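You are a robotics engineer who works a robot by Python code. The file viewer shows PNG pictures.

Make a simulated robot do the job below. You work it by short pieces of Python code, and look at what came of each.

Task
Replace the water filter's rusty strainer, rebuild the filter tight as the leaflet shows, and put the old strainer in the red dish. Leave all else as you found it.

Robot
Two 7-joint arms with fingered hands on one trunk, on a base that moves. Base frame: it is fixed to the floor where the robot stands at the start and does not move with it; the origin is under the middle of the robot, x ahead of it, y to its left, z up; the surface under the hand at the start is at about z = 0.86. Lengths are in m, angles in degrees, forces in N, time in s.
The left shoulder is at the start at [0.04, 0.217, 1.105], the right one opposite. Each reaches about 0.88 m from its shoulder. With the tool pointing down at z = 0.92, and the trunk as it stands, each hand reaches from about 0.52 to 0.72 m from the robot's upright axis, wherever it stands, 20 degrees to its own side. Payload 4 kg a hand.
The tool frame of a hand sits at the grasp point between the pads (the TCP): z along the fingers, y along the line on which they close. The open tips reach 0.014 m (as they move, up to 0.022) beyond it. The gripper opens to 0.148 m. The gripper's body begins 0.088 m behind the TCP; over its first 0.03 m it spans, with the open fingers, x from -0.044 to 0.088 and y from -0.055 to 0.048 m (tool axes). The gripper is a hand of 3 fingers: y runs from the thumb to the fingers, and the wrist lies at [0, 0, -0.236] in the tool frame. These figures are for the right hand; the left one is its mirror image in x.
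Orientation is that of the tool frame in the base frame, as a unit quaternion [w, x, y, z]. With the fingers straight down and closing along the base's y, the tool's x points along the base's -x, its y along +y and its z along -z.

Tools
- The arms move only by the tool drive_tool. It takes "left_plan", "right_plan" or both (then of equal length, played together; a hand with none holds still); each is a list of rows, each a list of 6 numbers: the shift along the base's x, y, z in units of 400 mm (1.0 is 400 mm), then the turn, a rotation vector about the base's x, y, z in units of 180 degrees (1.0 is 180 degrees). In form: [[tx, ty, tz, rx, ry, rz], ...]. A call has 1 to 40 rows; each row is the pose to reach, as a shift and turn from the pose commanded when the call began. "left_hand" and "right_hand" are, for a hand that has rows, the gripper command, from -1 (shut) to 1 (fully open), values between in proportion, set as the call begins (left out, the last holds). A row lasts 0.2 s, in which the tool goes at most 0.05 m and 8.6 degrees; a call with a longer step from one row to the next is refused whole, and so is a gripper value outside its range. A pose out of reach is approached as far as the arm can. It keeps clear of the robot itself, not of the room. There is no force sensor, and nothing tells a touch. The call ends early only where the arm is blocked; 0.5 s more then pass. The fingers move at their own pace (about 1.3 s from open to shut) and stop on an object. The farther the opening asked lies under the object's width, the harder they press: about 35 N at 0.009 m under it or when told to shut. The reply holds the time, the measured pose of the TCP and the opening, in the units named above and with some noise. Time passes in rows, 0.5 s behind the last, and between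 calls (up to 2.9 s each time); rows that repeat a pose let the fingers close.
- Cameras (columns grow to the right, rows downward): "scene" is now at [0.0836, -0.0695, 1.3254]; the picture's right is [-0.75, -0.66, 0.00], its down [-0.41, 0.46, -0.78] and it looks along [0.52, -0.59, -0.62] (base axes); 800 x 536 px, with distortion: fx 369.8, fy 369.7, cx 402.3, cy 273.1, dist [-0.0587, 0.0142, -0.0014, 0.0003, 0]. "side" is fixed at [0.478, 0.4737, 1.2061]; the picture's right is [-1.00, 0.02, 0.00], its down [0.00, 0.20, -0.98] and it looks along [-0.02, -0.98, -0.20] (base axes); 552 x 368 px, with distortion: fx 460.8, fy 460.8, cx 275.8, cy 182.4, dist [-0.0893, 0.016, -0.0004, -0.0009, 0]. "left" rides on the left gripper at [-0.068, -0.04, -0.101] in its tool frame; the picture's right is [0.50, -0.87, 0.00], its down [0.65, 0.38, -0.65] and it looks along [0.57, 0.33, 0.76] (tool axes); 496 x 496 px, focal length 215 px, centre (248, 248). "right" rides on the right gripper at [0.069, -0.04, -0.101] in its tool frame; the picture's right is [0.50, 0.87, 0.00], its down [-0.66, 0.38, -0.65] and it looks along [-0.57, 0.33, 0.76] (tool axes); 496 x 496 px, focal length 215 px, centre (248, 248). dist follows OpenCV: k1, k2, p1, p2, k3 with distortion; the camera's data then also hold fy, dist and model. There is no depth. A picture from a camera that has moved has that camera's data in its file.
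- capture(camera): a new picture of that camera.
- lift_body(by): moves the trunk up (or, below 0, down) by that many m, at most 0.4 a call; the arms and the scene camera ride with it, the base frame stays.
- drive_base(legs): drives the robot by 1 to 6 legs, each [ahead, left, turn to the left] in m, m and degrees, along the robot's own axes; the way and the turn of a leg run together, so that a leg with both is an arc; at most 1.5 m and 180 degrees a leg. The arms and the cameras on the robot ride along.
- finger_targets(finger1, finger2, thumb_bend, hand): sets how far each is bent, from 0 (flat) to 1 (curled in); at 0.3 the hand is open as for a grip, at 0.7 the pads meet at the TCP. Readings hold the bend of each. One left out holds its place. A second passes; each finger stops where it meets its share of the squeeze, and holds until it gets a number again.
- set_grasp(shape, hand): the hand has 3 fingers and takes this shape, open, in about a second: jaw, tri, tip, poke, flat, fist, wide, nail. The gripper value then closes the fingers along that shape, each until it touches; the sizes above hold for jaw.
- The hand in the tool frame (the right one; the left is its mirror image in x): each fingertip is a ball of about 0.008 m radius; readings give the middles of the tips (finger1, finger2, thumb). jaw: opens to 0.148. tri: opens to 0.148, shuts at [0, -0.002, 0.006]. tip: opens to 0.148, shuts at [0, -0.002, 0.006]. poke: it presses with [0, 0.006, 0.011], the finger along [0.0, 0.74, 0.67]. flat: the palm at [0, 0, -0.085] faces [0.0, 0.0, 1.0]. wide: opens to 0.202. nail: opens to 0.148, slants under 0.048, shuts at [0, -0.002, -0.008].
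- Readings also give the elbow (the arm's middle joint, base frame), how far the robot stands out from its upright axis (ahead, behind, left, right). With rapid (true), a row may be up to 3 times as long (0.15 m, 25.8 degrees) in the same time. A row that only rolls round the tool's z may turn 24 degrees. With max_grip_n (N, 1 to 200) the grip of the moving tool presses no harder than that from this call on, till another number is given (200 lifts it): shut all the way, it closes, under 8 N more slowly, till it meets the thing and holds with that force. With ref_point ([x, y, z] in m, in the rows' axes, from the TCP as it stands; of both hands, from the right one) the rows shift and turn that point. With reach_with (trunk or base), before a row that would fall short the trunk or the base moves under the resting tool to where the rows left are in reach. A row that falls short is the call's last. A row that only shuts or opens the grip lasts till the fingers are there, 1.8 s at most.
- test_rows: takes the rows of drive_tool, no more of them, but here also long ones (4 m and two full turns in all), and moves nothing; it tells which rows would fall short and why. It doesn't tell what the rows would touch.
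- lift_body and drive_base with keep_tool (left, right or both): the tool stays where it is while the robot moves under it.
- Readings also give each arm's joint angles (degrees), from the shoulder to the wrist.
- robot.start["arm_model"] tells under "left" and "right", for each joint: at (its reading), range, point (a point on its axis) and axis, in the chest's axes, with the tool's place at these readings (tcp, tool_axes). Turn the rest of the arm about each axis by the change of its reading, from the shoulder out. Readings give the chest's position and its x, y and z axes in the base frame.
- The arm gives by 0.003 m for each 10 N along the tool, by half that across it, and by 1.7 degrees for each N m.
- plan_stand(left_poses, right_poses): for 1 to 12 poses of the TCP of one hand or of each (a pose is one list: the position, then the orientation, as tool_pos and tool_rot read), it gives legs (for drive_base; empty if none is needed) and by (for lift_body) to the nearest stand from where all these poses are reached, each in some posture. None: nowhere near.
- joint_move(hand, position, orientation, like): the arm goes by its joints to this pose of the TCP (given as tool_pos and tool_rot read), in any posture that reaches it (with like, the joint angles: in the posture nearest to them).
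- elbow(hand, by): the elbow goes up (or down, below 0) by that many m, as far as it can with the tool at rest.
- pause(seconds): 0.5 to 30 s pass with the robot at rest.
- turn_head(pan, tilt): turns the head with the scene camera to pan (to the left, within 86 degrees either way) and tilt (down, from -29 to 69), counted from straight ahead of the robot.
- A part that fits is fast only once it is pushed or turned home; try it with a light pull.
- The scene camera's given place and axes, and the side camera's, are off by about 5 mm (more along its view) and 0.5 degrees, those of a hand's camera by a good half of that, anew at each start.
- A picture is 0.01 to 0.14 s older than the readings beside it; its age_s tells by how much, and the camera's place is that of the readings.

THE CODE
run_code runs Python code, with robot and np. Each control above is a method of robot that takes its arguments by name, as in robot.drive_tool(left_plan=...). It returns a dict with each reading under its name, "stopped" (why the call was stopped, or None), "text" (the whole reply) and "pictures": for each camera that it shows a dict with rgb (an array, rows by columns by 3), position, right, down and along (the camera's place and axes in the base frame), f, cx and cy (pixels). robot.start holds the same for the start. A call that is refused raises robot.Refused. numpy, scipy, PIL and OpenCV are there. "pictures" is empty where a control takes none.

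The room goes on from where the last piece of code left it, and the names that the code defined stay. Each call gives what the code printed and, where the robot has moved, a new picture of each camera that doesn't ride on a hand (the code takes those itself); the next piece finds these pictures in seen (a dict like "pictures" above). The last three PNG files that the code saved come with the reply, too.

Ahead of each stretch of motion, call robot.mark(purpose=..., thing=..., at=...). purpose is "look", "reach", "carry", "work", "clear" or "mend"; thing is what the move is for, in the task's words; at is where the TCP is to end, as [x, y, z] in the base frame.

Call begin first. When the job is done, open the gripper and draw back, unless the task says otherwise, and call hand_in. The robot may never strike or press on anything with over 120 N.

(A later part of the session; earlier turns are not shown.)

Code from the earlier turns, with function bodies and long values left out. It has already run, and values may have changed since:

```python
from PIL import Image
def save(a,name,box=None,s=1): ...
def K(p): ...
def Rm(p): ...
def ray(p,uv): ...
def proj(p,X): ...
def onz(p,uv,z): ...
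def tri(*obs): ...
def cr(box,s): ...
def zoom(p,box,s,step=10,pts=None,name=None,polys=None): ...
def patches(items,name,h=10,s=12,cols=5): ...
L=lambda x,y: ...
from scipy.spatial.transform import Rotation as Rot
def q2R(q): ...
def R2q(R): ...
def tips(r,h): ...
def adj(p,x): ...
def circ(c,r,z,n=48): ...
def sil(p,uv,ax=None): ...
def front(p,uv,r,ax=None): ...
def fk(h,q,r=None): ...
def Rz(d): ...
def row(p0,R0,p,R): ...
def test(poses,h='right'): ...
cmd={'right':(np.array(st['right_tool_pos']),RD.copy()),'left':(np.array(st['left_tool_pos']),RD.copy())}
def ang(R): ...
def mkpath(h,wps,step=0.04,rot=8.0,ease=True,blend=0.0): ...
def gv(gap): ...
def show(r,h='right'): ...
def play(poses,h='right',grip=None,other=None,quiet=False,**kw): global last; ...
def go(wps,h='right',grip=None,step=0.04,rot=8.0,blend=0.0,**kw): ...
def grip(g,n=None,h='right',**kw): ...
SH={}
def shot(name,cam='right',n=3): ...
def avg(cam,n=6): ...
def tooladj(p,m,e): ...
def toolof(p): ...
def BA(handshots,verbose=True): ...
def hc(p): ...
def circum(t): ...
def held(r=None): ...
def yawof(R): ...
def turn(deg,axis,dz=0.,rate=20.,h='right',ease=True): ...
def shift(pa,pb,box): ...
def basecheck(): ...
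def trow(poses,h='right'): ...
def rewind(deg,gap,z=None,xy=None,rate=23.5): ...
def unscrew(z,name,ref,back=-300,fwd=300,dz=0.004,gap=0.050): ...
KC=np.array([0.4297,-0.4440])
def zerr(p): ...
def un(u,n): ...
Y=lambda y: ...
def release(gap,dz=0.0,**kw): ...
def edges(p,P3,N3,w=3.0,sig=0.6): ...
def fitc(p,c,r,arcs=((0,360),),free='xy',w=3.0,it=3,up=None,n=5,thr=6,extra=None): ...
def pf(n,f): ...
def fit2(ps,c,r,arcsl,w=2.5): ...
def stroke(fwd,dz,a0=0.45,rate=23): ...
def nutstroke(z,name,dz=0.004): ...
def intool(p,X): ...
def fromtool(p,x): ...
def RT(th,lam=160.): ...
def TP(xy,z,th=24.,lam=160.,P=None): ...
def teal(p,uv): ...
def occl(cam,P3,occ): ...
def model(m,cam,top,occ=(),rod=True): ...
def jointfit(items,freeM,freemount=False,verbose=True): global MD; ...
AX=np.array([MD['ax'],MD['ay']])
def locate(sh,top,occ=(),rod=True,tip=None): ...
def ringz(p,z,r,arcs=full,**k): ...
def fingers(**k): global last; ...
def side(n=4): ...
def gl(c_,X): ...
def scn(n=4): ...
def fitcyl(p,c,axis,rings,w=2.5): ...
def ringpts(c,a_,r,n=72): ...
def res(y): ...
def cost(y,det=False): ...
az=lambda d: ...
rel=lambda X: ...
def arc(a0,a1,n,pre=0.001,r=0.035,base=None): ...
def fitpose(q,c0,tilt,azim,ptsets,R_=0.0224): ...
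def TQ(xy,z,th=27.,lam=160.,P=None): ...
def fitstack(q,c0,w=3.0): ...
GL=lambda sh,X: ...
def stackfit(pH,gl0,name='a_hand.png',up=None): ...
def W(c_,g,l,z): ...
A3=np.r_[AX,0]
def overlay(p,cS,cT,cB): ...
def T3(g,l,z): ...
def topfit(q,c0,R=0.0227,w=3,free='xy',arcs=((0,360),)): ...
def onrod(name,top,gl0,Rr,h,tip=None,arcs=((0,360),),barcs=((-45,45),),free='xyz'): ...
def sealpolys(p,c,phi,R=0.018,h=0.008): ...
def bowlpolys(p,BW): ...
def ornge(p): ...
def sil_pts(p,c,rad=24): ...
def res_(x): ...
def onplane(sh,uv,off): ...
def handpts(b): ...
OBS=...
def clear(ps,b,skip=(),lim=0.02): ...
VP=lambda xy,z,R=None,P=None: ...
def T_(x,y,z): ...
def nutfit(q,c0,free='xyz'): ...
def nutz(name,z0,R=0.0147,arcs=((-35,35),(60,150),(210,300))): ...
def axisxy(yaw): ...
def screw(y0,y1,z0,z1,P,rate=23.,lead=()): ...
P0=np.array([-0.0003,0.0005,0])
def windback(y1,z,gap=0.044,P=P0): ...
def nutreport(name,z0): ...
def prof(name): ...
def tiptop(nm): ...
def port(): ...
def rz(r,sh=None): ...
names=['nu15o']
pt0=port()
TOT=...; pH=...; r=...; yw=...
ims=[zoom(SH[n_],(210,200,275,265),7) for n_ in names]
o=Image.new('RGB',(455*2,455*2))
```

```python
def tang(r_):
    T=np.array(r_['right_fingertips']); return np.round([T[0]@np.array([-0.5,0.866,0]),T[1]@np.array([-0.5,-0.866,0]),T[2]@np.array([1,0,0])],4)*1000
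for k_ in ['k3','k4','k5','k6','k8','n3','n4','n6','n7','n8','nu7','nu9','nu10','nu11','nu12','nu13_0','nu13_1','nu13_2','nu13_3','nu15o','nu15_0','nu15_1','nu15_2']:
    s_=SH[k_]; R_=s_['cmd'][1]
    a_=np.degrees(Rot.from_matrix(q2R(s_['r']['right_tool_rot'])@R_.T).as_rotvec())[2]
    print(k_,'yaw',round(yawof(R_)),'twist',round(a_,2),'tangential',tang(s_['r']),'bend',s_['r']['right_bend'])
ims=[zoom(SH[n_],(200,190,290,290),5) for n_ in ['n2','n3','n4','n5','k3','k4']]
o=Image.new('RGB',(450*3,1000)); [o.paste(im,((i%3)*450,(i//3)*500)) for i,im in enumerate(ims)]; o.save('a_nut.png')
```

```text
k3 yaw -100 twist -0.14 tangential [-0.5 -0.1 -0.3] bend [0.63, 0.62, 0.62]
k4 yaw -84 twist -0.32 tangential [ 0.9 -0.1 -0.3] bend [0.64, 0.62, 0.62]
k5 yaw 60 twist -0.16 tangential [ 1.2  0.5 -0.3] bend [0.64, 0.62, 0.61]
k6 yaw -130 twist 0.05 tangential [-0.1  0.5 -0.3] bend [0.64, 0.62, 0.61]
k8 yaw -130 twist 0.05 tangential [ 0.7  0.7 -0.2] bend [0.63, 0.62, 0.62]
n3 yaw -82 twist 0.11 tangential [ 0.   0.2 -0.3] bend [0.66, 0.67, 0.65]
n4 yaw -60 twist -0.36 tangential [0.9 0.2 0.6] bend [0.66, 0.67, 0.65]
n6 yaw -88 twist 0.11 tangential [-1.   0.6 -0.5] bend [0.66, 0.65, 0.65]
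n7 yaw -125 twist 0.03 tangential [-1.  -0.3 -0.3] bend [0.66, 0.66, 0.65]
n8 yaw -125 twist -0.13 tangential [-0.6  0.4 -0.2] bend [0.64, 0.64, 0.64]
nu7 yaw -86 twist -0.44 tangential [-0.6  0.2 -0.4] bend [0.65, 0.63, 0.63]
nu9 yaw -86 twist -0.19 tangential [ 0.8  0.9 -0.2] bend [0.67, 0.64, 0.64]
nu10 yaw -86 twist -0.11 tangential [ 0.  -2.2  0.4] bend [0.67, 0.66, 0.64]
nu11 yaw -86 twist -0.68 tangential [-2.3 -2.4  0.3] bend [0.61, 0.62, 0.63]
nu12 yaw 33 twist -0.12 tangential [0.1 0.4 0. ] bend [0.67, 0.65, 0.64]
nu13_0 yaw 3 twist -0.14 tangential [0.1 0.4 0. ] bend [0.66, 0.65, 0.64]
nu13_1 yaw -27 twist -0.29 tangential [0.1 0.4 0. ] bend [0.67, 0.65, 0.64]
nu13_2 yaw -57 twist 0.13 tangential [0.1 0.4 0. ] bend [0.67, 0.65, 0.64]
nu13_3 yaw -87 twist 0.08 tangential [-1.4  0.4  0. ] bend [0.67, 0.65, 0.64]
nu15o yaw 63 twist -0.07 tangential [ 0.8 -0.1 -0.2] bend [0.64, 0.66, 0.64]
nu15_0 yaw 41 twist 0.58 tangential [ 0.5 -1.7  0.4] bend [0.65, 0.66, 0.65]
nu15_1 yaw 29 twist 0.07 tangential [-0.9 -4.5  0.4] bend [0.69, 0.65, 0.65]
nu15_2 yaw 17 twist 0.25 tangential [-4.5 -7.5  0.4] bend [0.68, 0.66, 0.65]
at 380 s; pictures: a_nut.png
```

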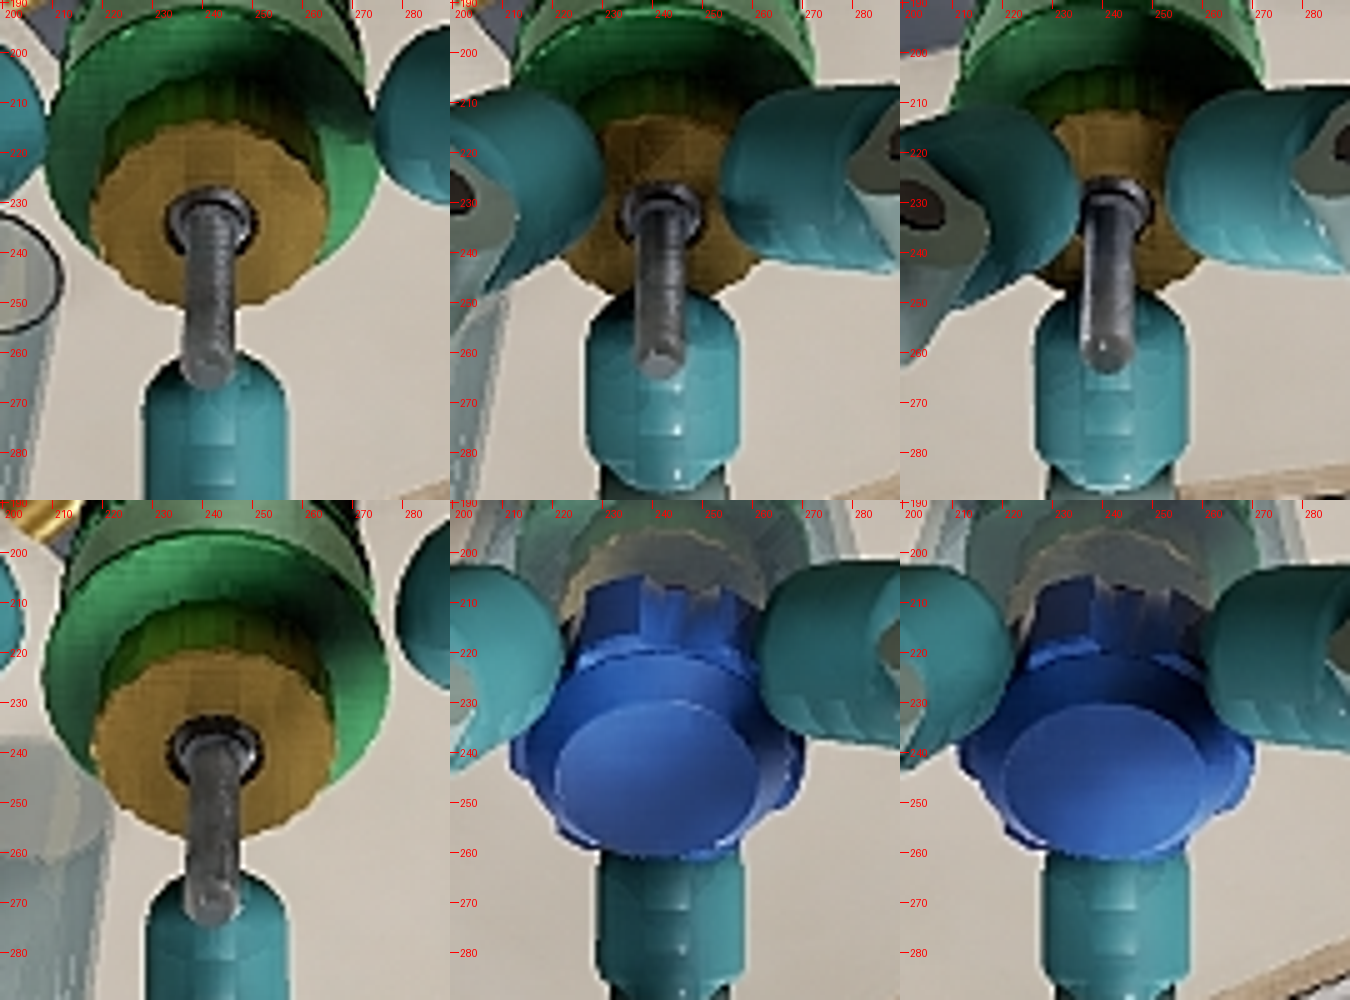

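```python
robot.mark(purpose='clear',thing='brass nut',at=[*KC,1.095])
r=release(0.05,dz=0.002)
pH=shot('nu16'); c_,f,fg=nutz('nu16',1.048); print('nut top',f['c'][2],'green',fg['c'][2]); zoom(c_,(195,180,295,290),8,name='a_nut.png',polys=[(f['poly'],(255,0,0))])
OBS['stack']=(AX,0.023,0.92,1.0355); OBS['nut']=((0.257,-0.66),0.017,0.87,0.891)
BP=np.array([0.4577,-0.614]); R1=Y(30); p_,R_=cmd['right']
ps=mkpath('right',[(np.r_[p_[:2],1.095],R_,0.025),(np.r_[BP+[-0.004,0.03],1.085],R1),(np.r_[BP,1.045],R1,0.02)],step=0.035,blend=0.7)
print(len(ps),clear(ps,(0.46,)*3,lim=0.03),trow(ps+[(np.r_[BP,1.0013],R1)])[:40])
for k_ in ['b1','b2','b3','b4','b5','b6']:
    s_=SH[k_]; print(k_,s_['cmd'][0],round(yawof(s_['cmd'][1])),s_['r']['right_finger_gap'],s_['r']['right_tool_pos'],s_['r']['right_joint angles'])
```

```text
n 75 med 0.13 d [-0.3  0.7 -0.3] [ 0.02 -0.01  0.03] true-cmd [-1.1  1.6  0.9] tip None
nut top 1.048097456109779 green 1.0359186720277103
10 {'rod': (np.float64(29.6), 3, 'f2'), 'stack': (np.float64(23.1), 0, 'f1'), 'bowl': (np.float64(24.2), 9, 'f1')} every row is in reach
right fingertips a
b1 [ 0.4297 -0.444   1.1   ] 30 0.0886 [0.4276, -0.4439, 1.0988] [-31.5, 120.6, 48.5, 89.5, -109.1, 127.4, 37.2]
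b2 [ 0.4297 -0.444   1.045 ] 30 0.0522 [0.4277, -0.4431, 1.0439] [-36.3, 116.1, 49.1, 96.3, -108.6, 119.2, 45.2]
b3 [ 0.4297 -0.444   1.053 ] 30 0.0522 [0.4277, -0.4435, 1.0534] [-36.7, 116.3, 50.8, 95.3, -109.8, 121.6, 43.7]
b4 [ 0.4297 -0.444   1.222 ] 30 0.0523 [0.4278, -0.4434, 1.2211] [-22.4, 135.6, 38.2, 68.1, -107.2, 141.5, 14.1]
b5 [ 0.4577 -0.614   1.0025] 30 0.0523 [0.4564, -0.6156, 1.002] [-45.3, 116.8, 41.2, 60.2, -107.8, 113.7, 11.9]
b6 [ 0.4577 -0.614   1.0013] 30 0.0813 [0.4561, -0.6154, 1.0017] [-45.3, 116.7, 41.2, 60.3, -107.7, 113.6, 11.9]
at 381 s; pictures: scene, side, a_nut.png
```

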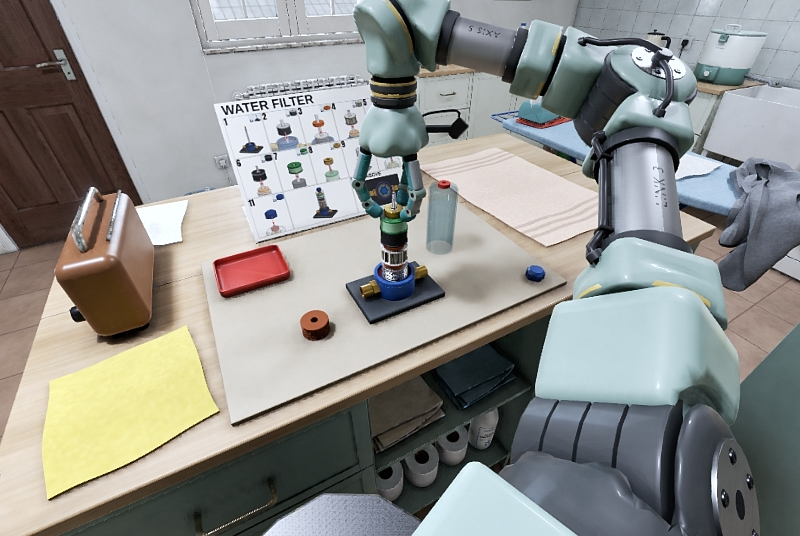

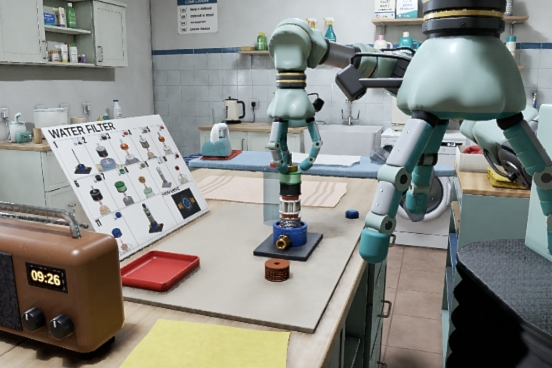

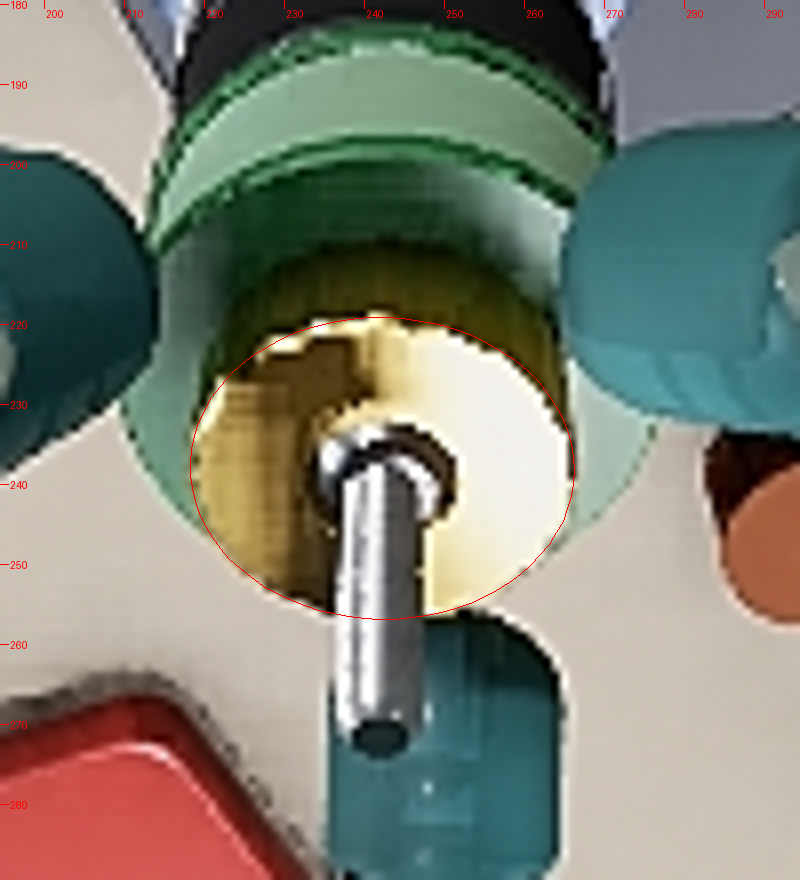

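```python
robot.mark(purpose='reach',thing='clear bowl',at=[*BP,1.0013])
r=play(ps,grip=gv(0.084))
pH=shot('bw1'); q=hc(pH); pS,pD=scn(),side()
cw=onz(q,(243,220),1.024)
zoom(q,(170,130,320,290),6,name='a_hand.png',polys=[(proj(q,circ((0.4563,-0.613),0.0125,1.024)),(255,255,0)),(proj(q,circ((0.4563,-0.613),0.0275,1.016)),(255,0,255)),(proj(q,circ((0.4563,-0.613),0.029,0.874)),(255,0,255))])
zoom(pD,(262,145,322,245),10,name='a_side.png',polys=[(proj(pD,circ(AX,0.0226,1.0355)),(255,255,0)),(proj(pD,circ(AX,0.0147,1.0478)),(255,0,0))])
ims=[zoom(SH[n_],(170,130,320,310),4) for n_ in ['b2','b4','b5','b6']]
o=Image.new('RGB',(1200,1440)); [o.paste(im,((i%2)*600,(i//2)*720)) for i,im in enumerate(ims)]; o.save('a_old.png')
```

```text
t=383.4 stop=None p=[ 0.4558 -0.6143  1.0448] err_mm=[-1.9 -0.3 -0.2] rerr=[0.11 0.03 0.02] gap=0.0834 bend=[0.47, 0.47, 0.47]
  tips=[[0.0422, 0.0249, 0.0059], [-0.0428, 0.0248, 0.0059], [0.0011, -0.0504, 0.0065]] q=[-43.3, 119.5, 42.8, 55.3, -111.8, 121.5, 5.4] chest=[0.0037, -0.0023, 1.1052]
at 383 s; pictures: scene, side, a_hand.png, a_side.png, a_old.png
```

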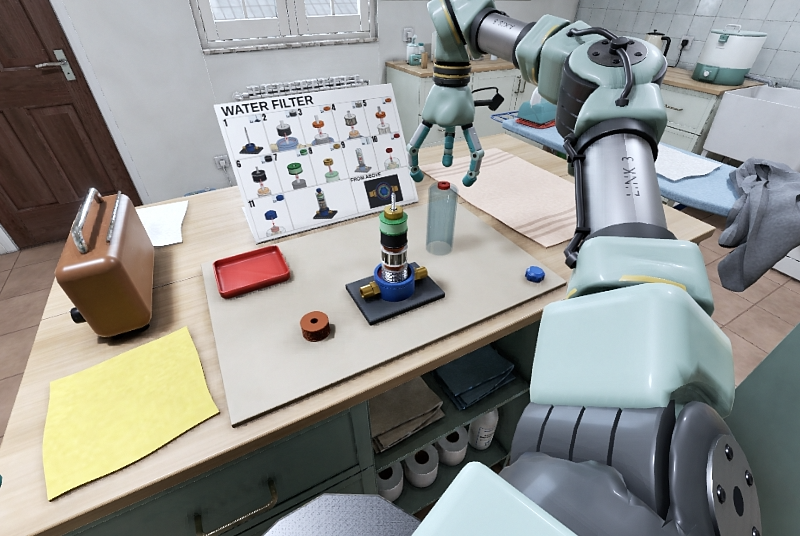

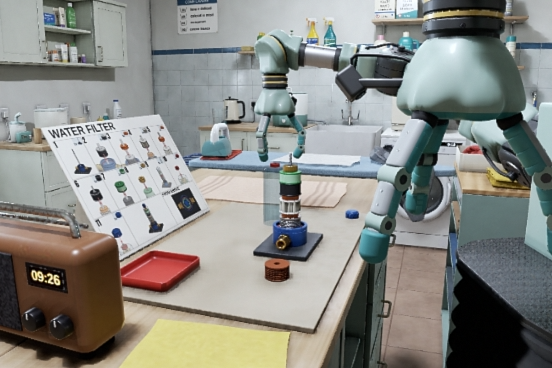

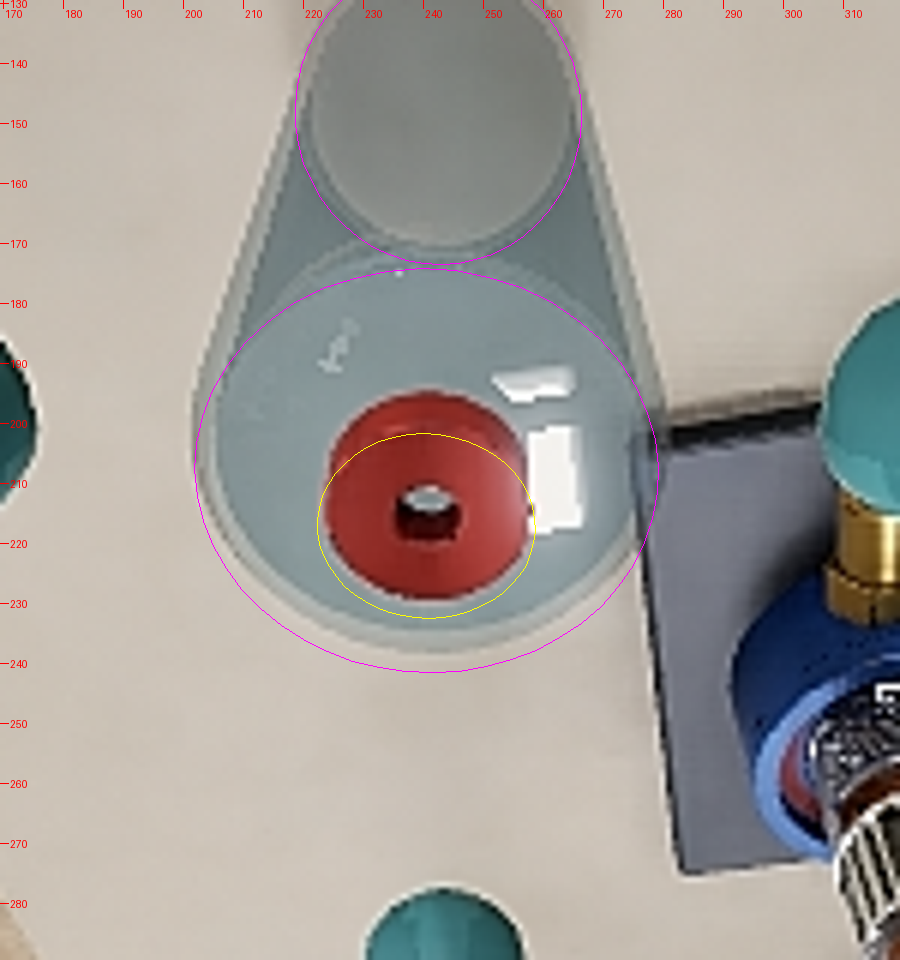

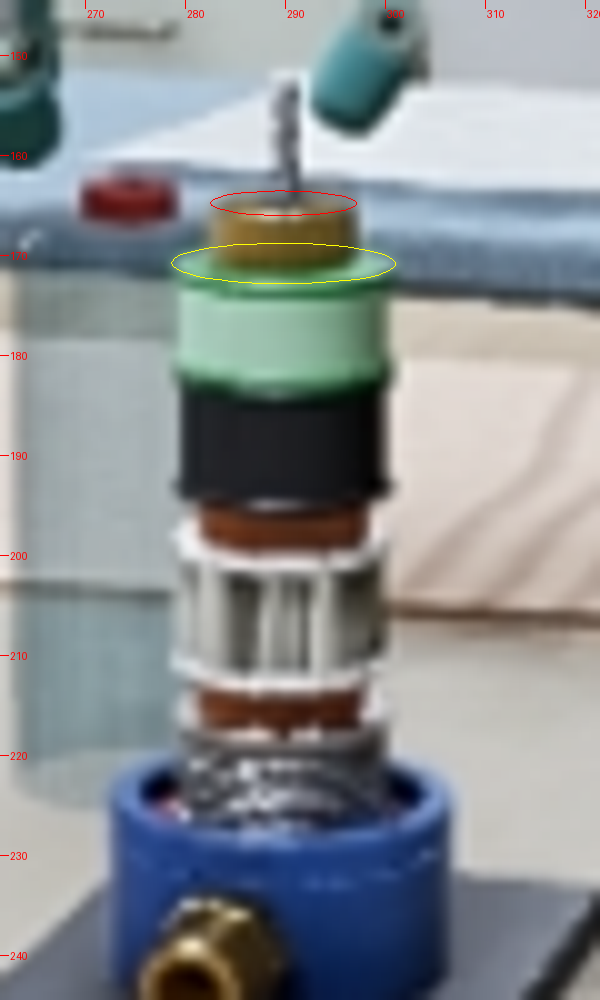

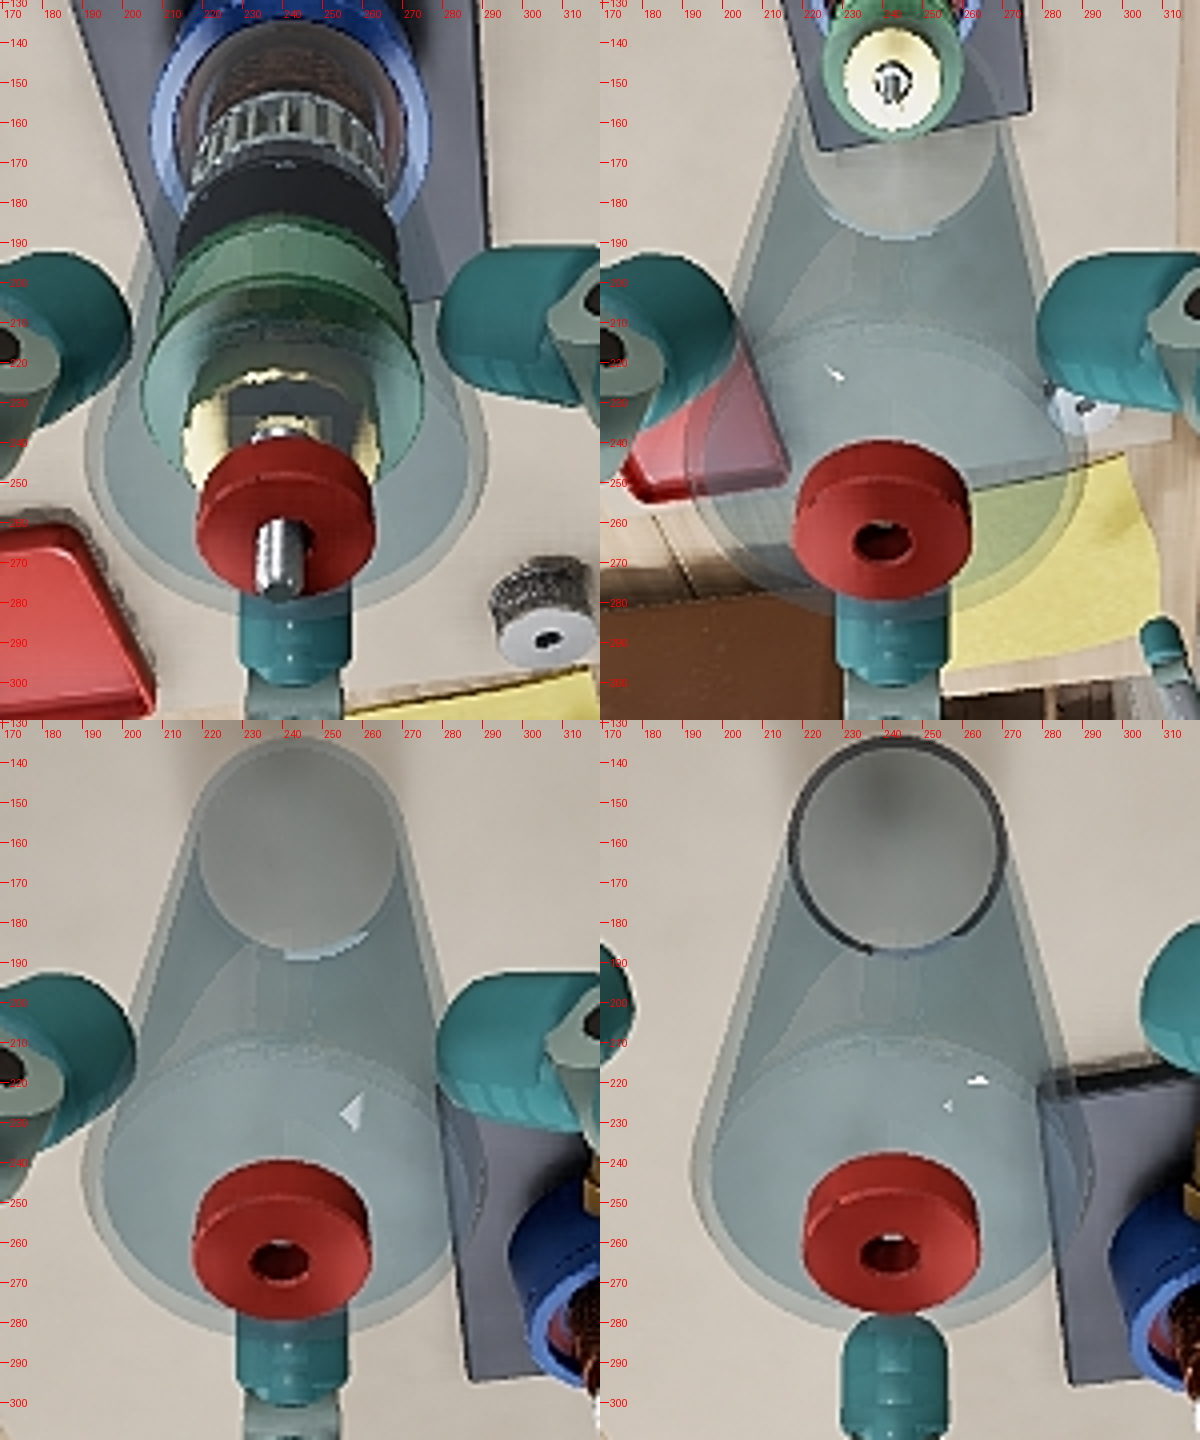

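```python
r=go([(np.r_[BP+[0.0002,0.0006],1.0013],R1)],step=0.014)
r=grip(-1,n=15)
pH=shot('bw2',n=2); print('washer px vs b5',shift(SH['b5'],pH,(216,238,264,282)))
def washer(q,c0,free='xy'):
    f=fitc(q,c0,0.012,arcs=((-50,50),(75,285)),free=free,w=3); fh=fitc(q,f['c'],0.00415,arcs=((60,300),),w=2,n=10); return f,fh
q=hc(pH); f,fh=washer(q,fromtool(pH,(0,0,-0.0205)),'xyz'); print(intool(pH,f['c'])*1000,intool(pH,fh['c'])*1000,f['med'])
zoom(q,(170,130,320,310),5,name='a_hand0.png',polys=[(f['poly'],(255,255,0)),(fh['poly'],(255,255,0))])
p_=cmd['right'][0]
ps=mkpath('right',[(p_+[0,0,0.012],R1,0.010),(np.array([0.452,-0.59,1.10]),R1),(np.array([0.437,-0.51,1.218]),R1),(np.r_[KC,1.217],R1,0.022)],step=0.03,blend=1.2)
tr=trow(ps); print(len(ps),tr[:200]); print([np.round(p,3) for p,_ in ps[-6:]])
```

```text
t=384.7 stop=None p=[ 0.4566 -0.614   1.0018] err_mm=[-1.3 -0.6  0.5] rerr=[ 0.    0.   -0.09] gap=0.0834 bend=[0.47, 0.47, 0.47]
  tips=[[0.0422, 0.0249, 0.0059], [-0.0428, 0.0248, 0.0059], [0.0011, -0.0504, 0.0065]] q=[-48.1, 115.4, 47.3, 60.6, -112.5, 116.5, 11.4] chest=[0.0037, -0.0023, 1.1053]
t=386.7 stop=None p=[ 0.4565 -0.6142  1.0013] err_mm=[-1.4 -0.8  0. ] rerr=[ 0.    0.   -0.09] gap=0.0527 bend=[0.56, 0.57, 0.56]
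  tips=[[0.0313, 0.0167, 0.0055], [-0.0278, 0.0175, 0.0057], [0.0003, -0.0329, 0.0061]] q=[-48.1, 115.4, 47.3, 60.6, -112.6, 116.4, 11.4] chest=[0.0037, -0.0024, 1.1053]
washer px vs b5 [ 3.09 -2.33]
[  2.1493   0.6593 -21.6566] [  2.1767   0.0652 -21.6582] 0.1356843867321777
14 every row is in reach
right fingertips at the last pose, as now bent (base frame): [[0.393, -0.445, 1.212], [0.444, -0.415, 1.212], [0.444, -0.473, 1.211]]
[array([ 0.44 , -0.528,  1.192]), array([ 0.437, -0.51 ,  1.208]), array([ 0.435, -0.491,  1.217]), array([ 0.433, -0.47 ,  1.217]), array([ 0.43 , -0.451,  1.217]), array([ 0.43 , -0.444,  1.217])]
at 387 s; pictures: scene, side, a_hand0.png
```

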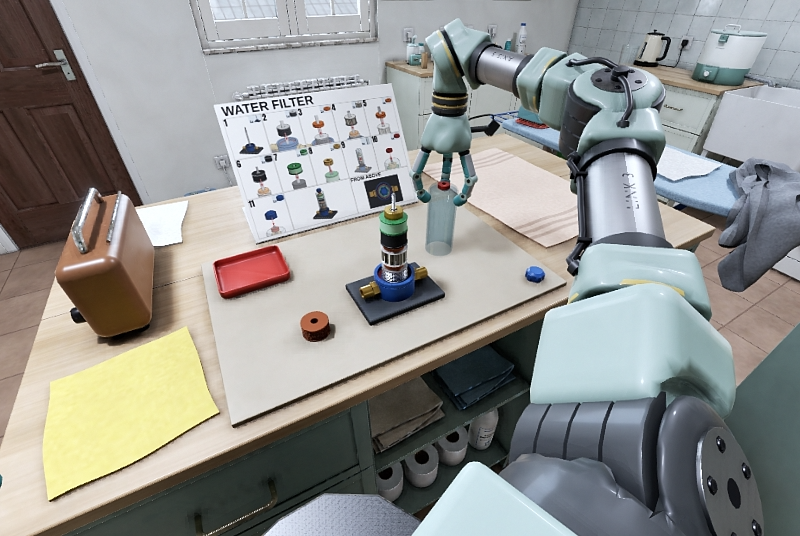

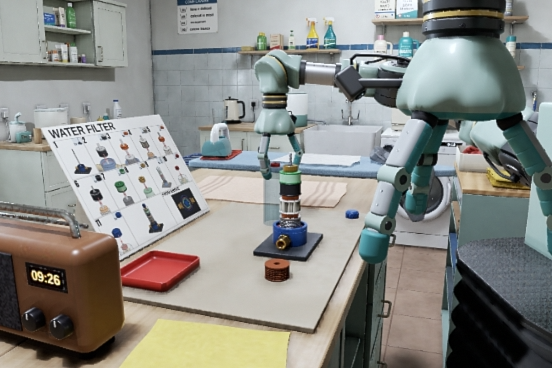

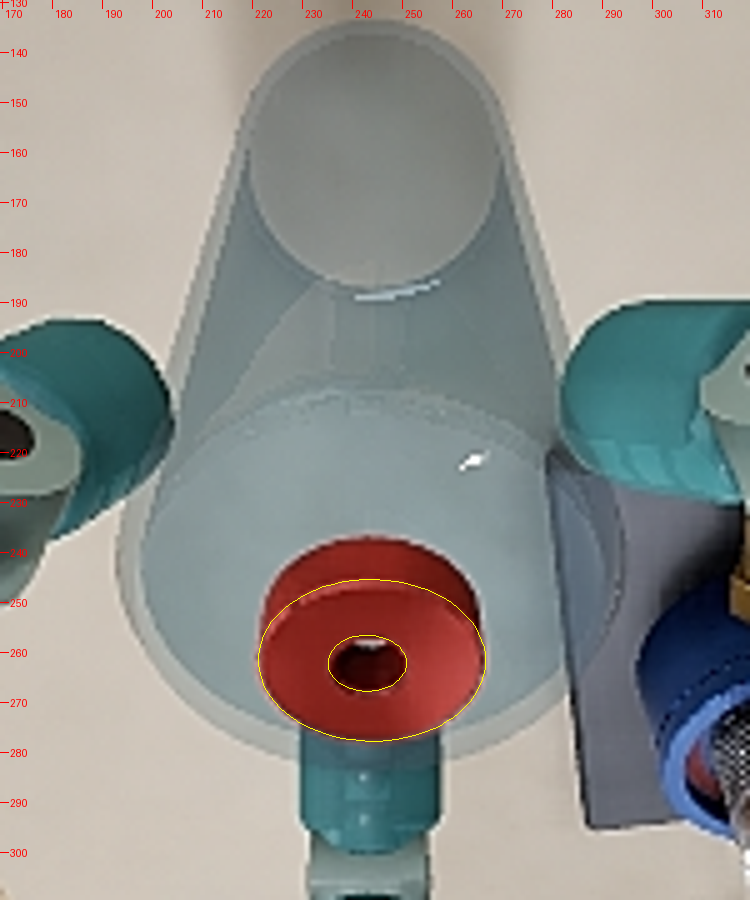

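```python
robot.mark(purpose='carry',thing='clear bowl',at=[*KC,1.045])
r=play(ps)
def bowlfit(name,occz=None):
    pH=shot(name); pD=side(); pS=scn(); z=pH['cmd'][0][2]; print('zerr',round(zerr(pH),1))
    c_=locate(pH,1.05)
    f,fh=washer(c_,c_['t']+c_['R']@np.array([0.001,0.0005,-0.0212])); cw=(f['c']+fh['c'])/2
    fr=fitc(c_,cw-[0,0,0.150],0.0292,arcs=((-100,100),),free='xy',w=2.5,thr=4)
    print('washer',(cw-A3)*1000,'rim',(fr['c']-A3)*1000,round(fr['med'],2),fr['n'],'in tool',c_['R'].T@(cw-c_['t'])*1000,c_['R'].T@(fr['c']-c_['t'])*1000)
    ov=lambda p:[(proj(p,circ(cw,0.012,cw[2])),(255,255,0)),(proj(p,circ(fr['c'],0.0292,fr['c'][2])),(255,0,255)),(proj(p,circ(cw,0.0285,cw[2]-0.010)),(0,255,0))]
    zoom(c_,(180,110,310,300),5,name='a_hand.png',polys=ov(c_))
    for p,nm,hw,hh,s in((pD,'a_side.png',30,50,10),(pS,'a_scene.png',35,65,8)):
        u,v=proj(p,cw-[0,0,0.09])[0].astype(int); zoom(p,(u-hw,v-hh,u+hw,v+hh),s,name=nm,polys=ov(p)+[(proj(p,[[*AX,1.0],[*AX,1.25]]),(255,0,0))])
    return c_,cw,fr['c']
c_,cw,cr_=bowlfit('bw3')
```

```text
t=390.0 stop=None p=[ 0.4286 -0.445   1.2179] err_mm=[-1.1 -1.   0.9] rerr=[-0.11 -0.03 -0.09] gap=0.0527 bend=[0.56, 0.57, 0.56]
  tips=[[0.0297, 0.0167, 0.0055], [-0.0286, 0.0163, 0.0052], [0.0003, -0.0329, 0.0061]] q=[-24.7, 133.4, 43.7, 68.6, -113.8, 145.5, 12.9] chest=[0.0034, -0.0013, 1.1024]
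zerr 0.9
   n 96 med 0.16 d [ 0.7 -0.3  0.4] [-0.01 -0.06  0.03] true-cmd [-1.   0.4  1.3] tip None
washer [  -1.0002   -1.8297 1239.517 ] rim [   0.0402   -5.0695 1089.517 ] 0.62 39 in tool [  1.4712   0.4578 -21.2005] [  2.3368  -2.9359 128.7972]
at 390 s; pictures: scene, side, a_hand.png, a_side.png, a_scene.png
```

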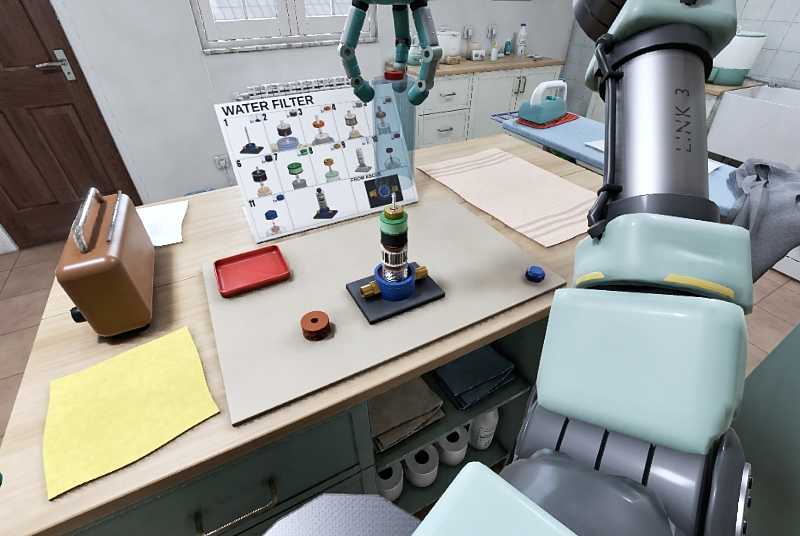

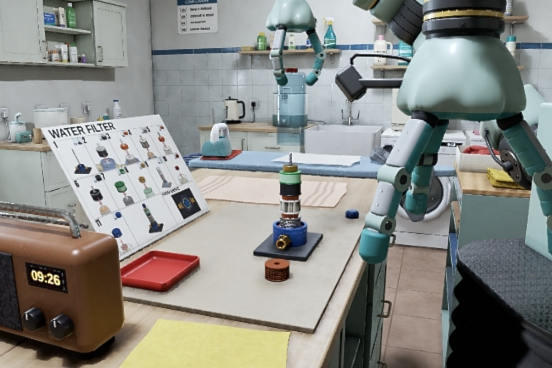

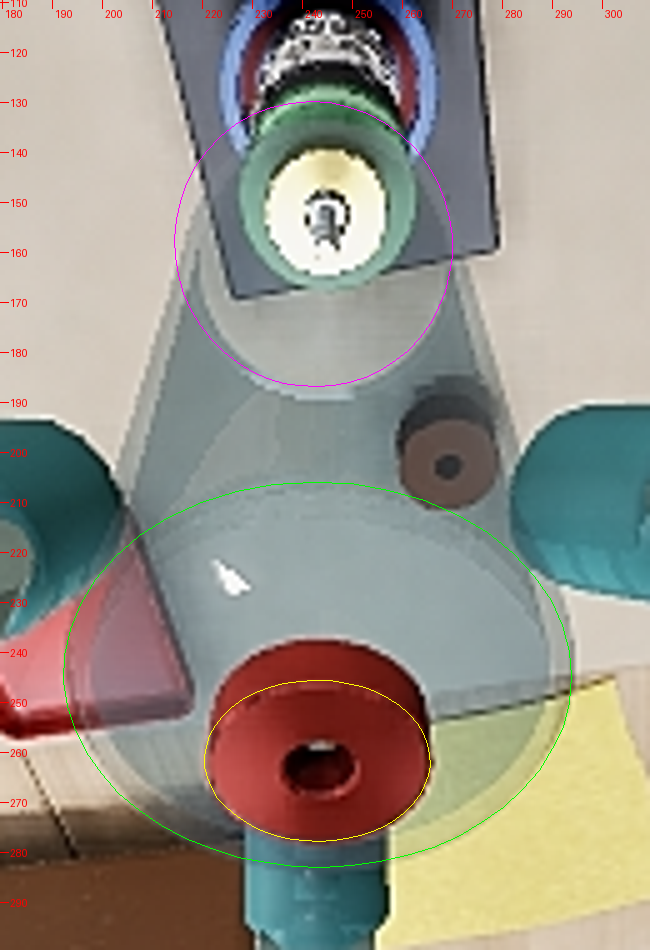

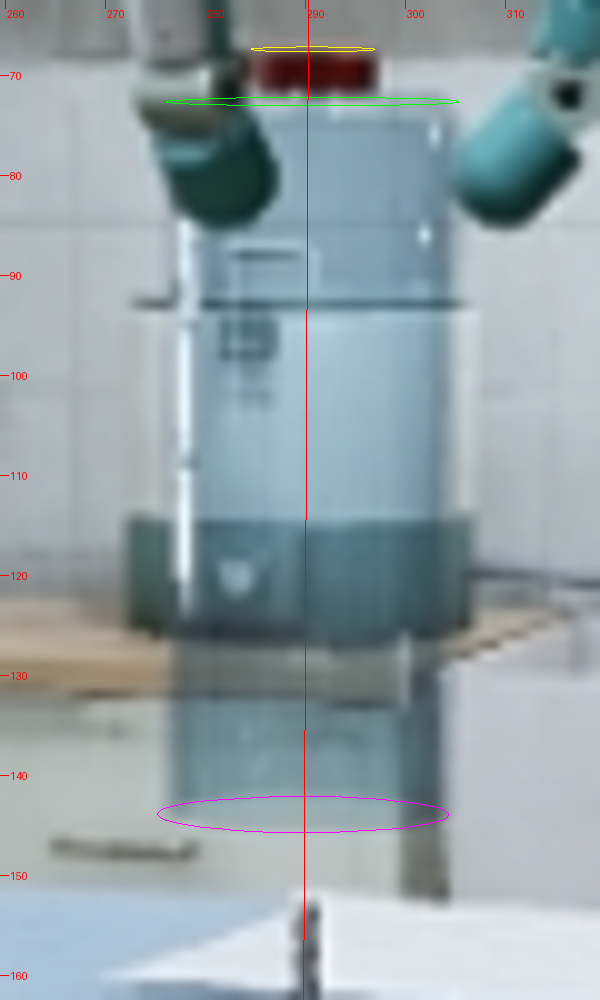

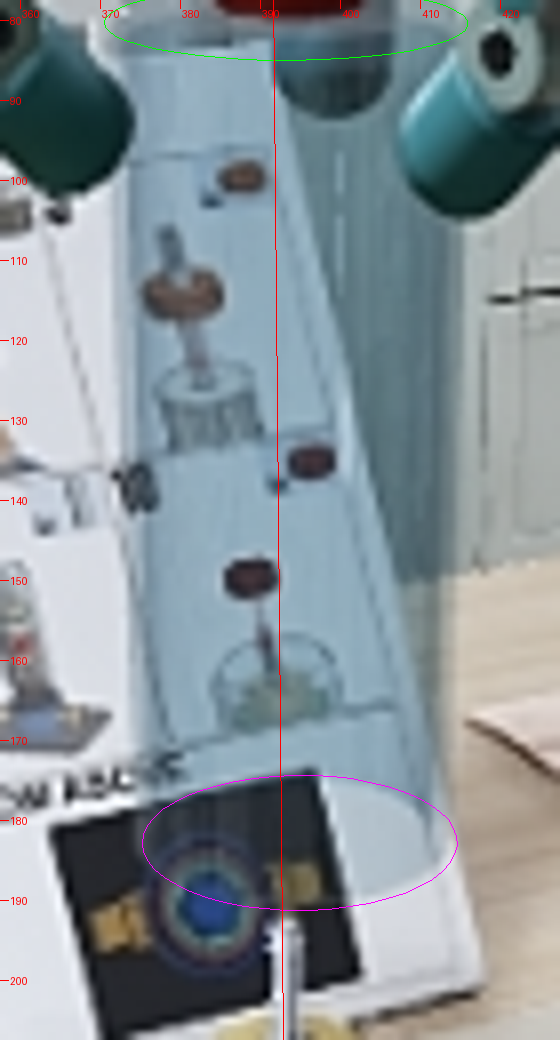

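```python
XY=KC+np.array([0.0002,0.0021])
r=go([(np.r_[XY,1.210],R1,0.007),(np.r_[XY,1.168],R1)],step=0.014)
c_,cw,cr_=bowlfit('bw4')
zoom(c_,(205,120,285,200),12,name='a_hand.png',polys=[(proj(c_,circ(AX,0.0292,cr_[2])),(255,0,255))])
zoom(side(),(268,140,312,184),20,name='a_side.png')
zoom(scn(),(366,180,420,234),17,name='a_scene.png')
```

```text
t=391.6 stop=None p=[ 0.4287 -0.4433  1.1685] err_mm=[-1.2 -1.4  0.5] rerr=[ 0.    0.   -0.09] gap=0.0527 bend=[0.56, 0.57, 0.56]
  tips=[[0.0297, 0.0167, 0.0055], [-0.0286, 0.0163, 0.0052], [0.0003, -0.0329, 0.0061]] q=[-28.1, 126.8, 48.7, 79.1, -112.8, 138.6, 24.9] chest=[0.0034, -0.0016, 1.1024]
zerr 0.2
   n 91 med 0.17 d [ 0.4 -0.3  0.4] [-0.01 -0.06  0.04] true-cmd [-1.4  1.5  0.4] tip None
washer [  -1.174     1.2465 1189.6315] rim [   0.4415    1.7532 1039.6315] 0.52 40 in tool [  1.518    0.4483 -21.2011] [  0.1759  -0.1438 128.8012]
at 392 s; pictures: scene, side, a_hand.png, a_side.png, a_scene.png
```

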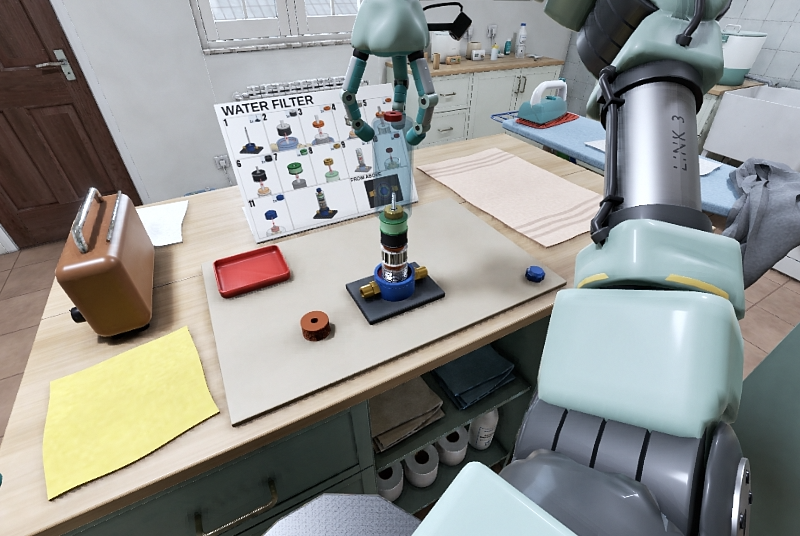

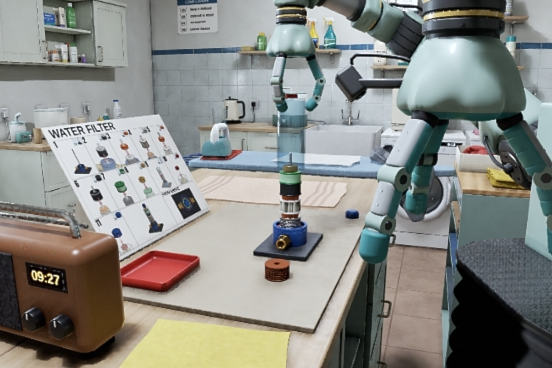

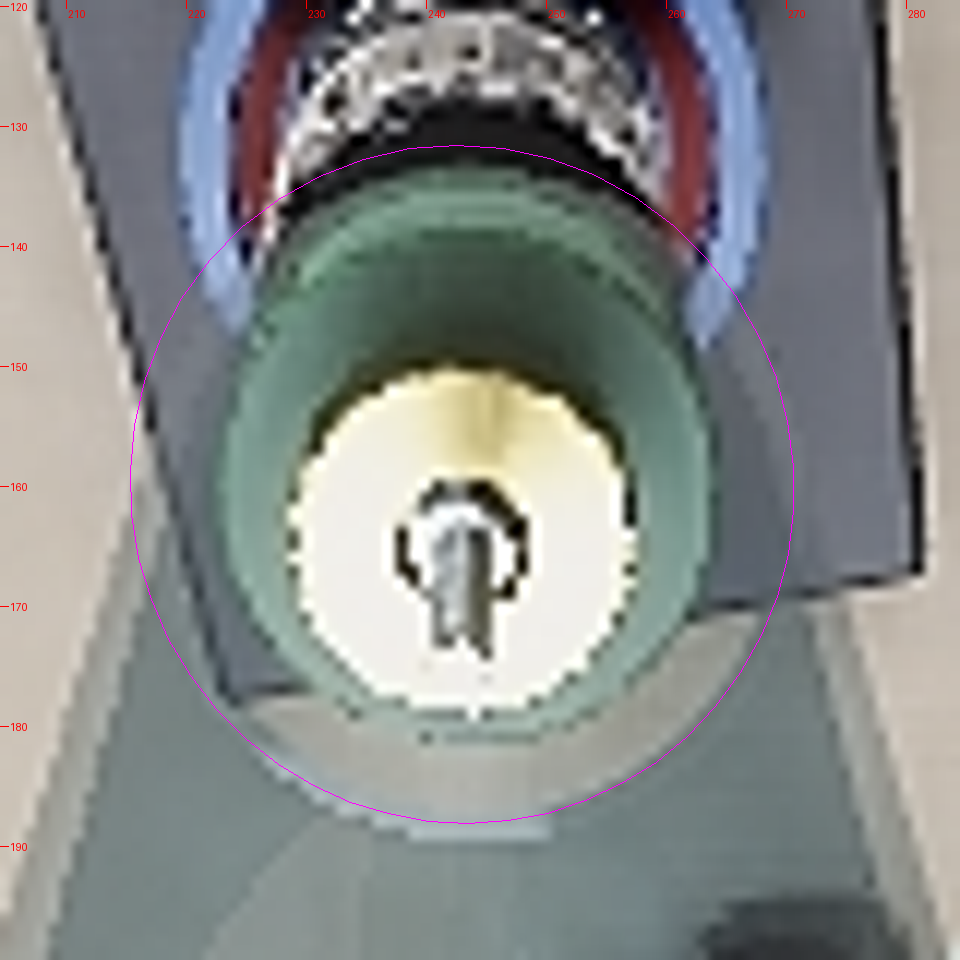

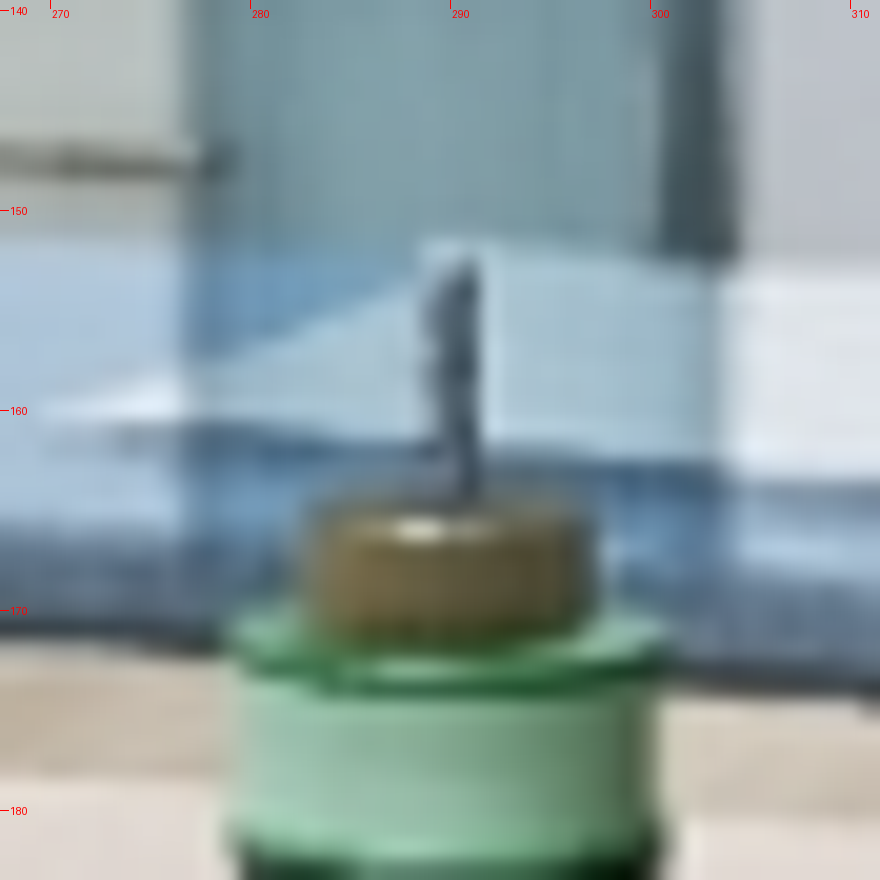

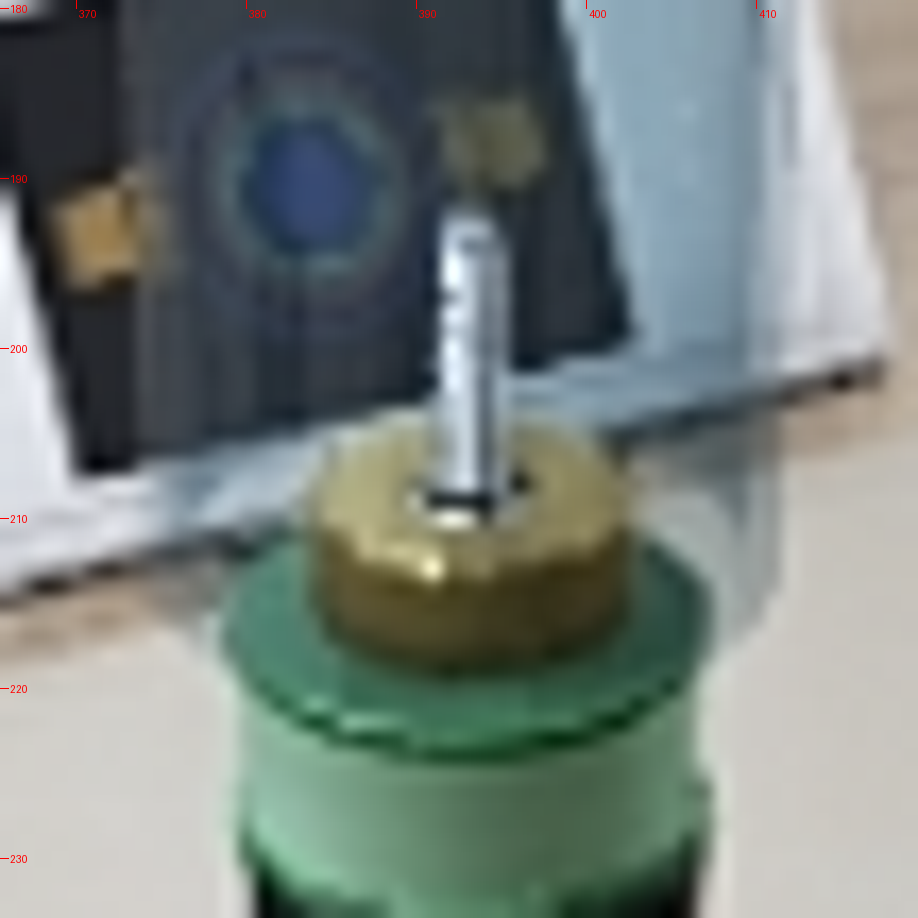

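```python
import inspect
R1=cmd['right'][1]
XY=np.array([0.4305,-0.4430])
robot.mark(purpose="carry",thing="clear bowl with red washer",at=[*XY,1.044])
r=go([(np.array([*XY,1.155]),R1,0.01),(np.array([*XY,1.067]),R1,0.014)])
c_,cw,cr=bowlfit('bw5')
print(port())
```

```text
t=393.9 stop=None p=[ 0.4271 -0.4424  1.0658] err_mm=[-3.4  0.6 -1.2] rerr=[ 0.03 -0.11 -0.09] gap=0.0526 bend=[0.56, 0.57, 0.56]
  tips=[[0.0297, 0.0167, 0.0055], [-0.0284, 0.0169, 0.0046], [0.0003, -0.0329, 0.0061]] q=[-39.6, 116.0, 57.0, 93.8, -114.4, 127.7, 40.4] chest=[0.0034, -0.0018, 1.1027]
zerr -0.5
   n 84 med 0.16 d [0.5 0.2 0.7] [ 0.13  0.04 -0.03] true-cmd [-1.8  1.8  1. ] tip None
washer [  -1.0144    0.5833 1089.1489] rim [ -0.2331   1.3854 939.1489] 0.24 40 in tool [  1.4351   0.5657 -21.201 ] [  0.7712   0.4596 128.8017]
[ 0.42 -0.04]
at 394 s; pictures: scene, side, a_hand.png, a_side.png, a_scene.png
```

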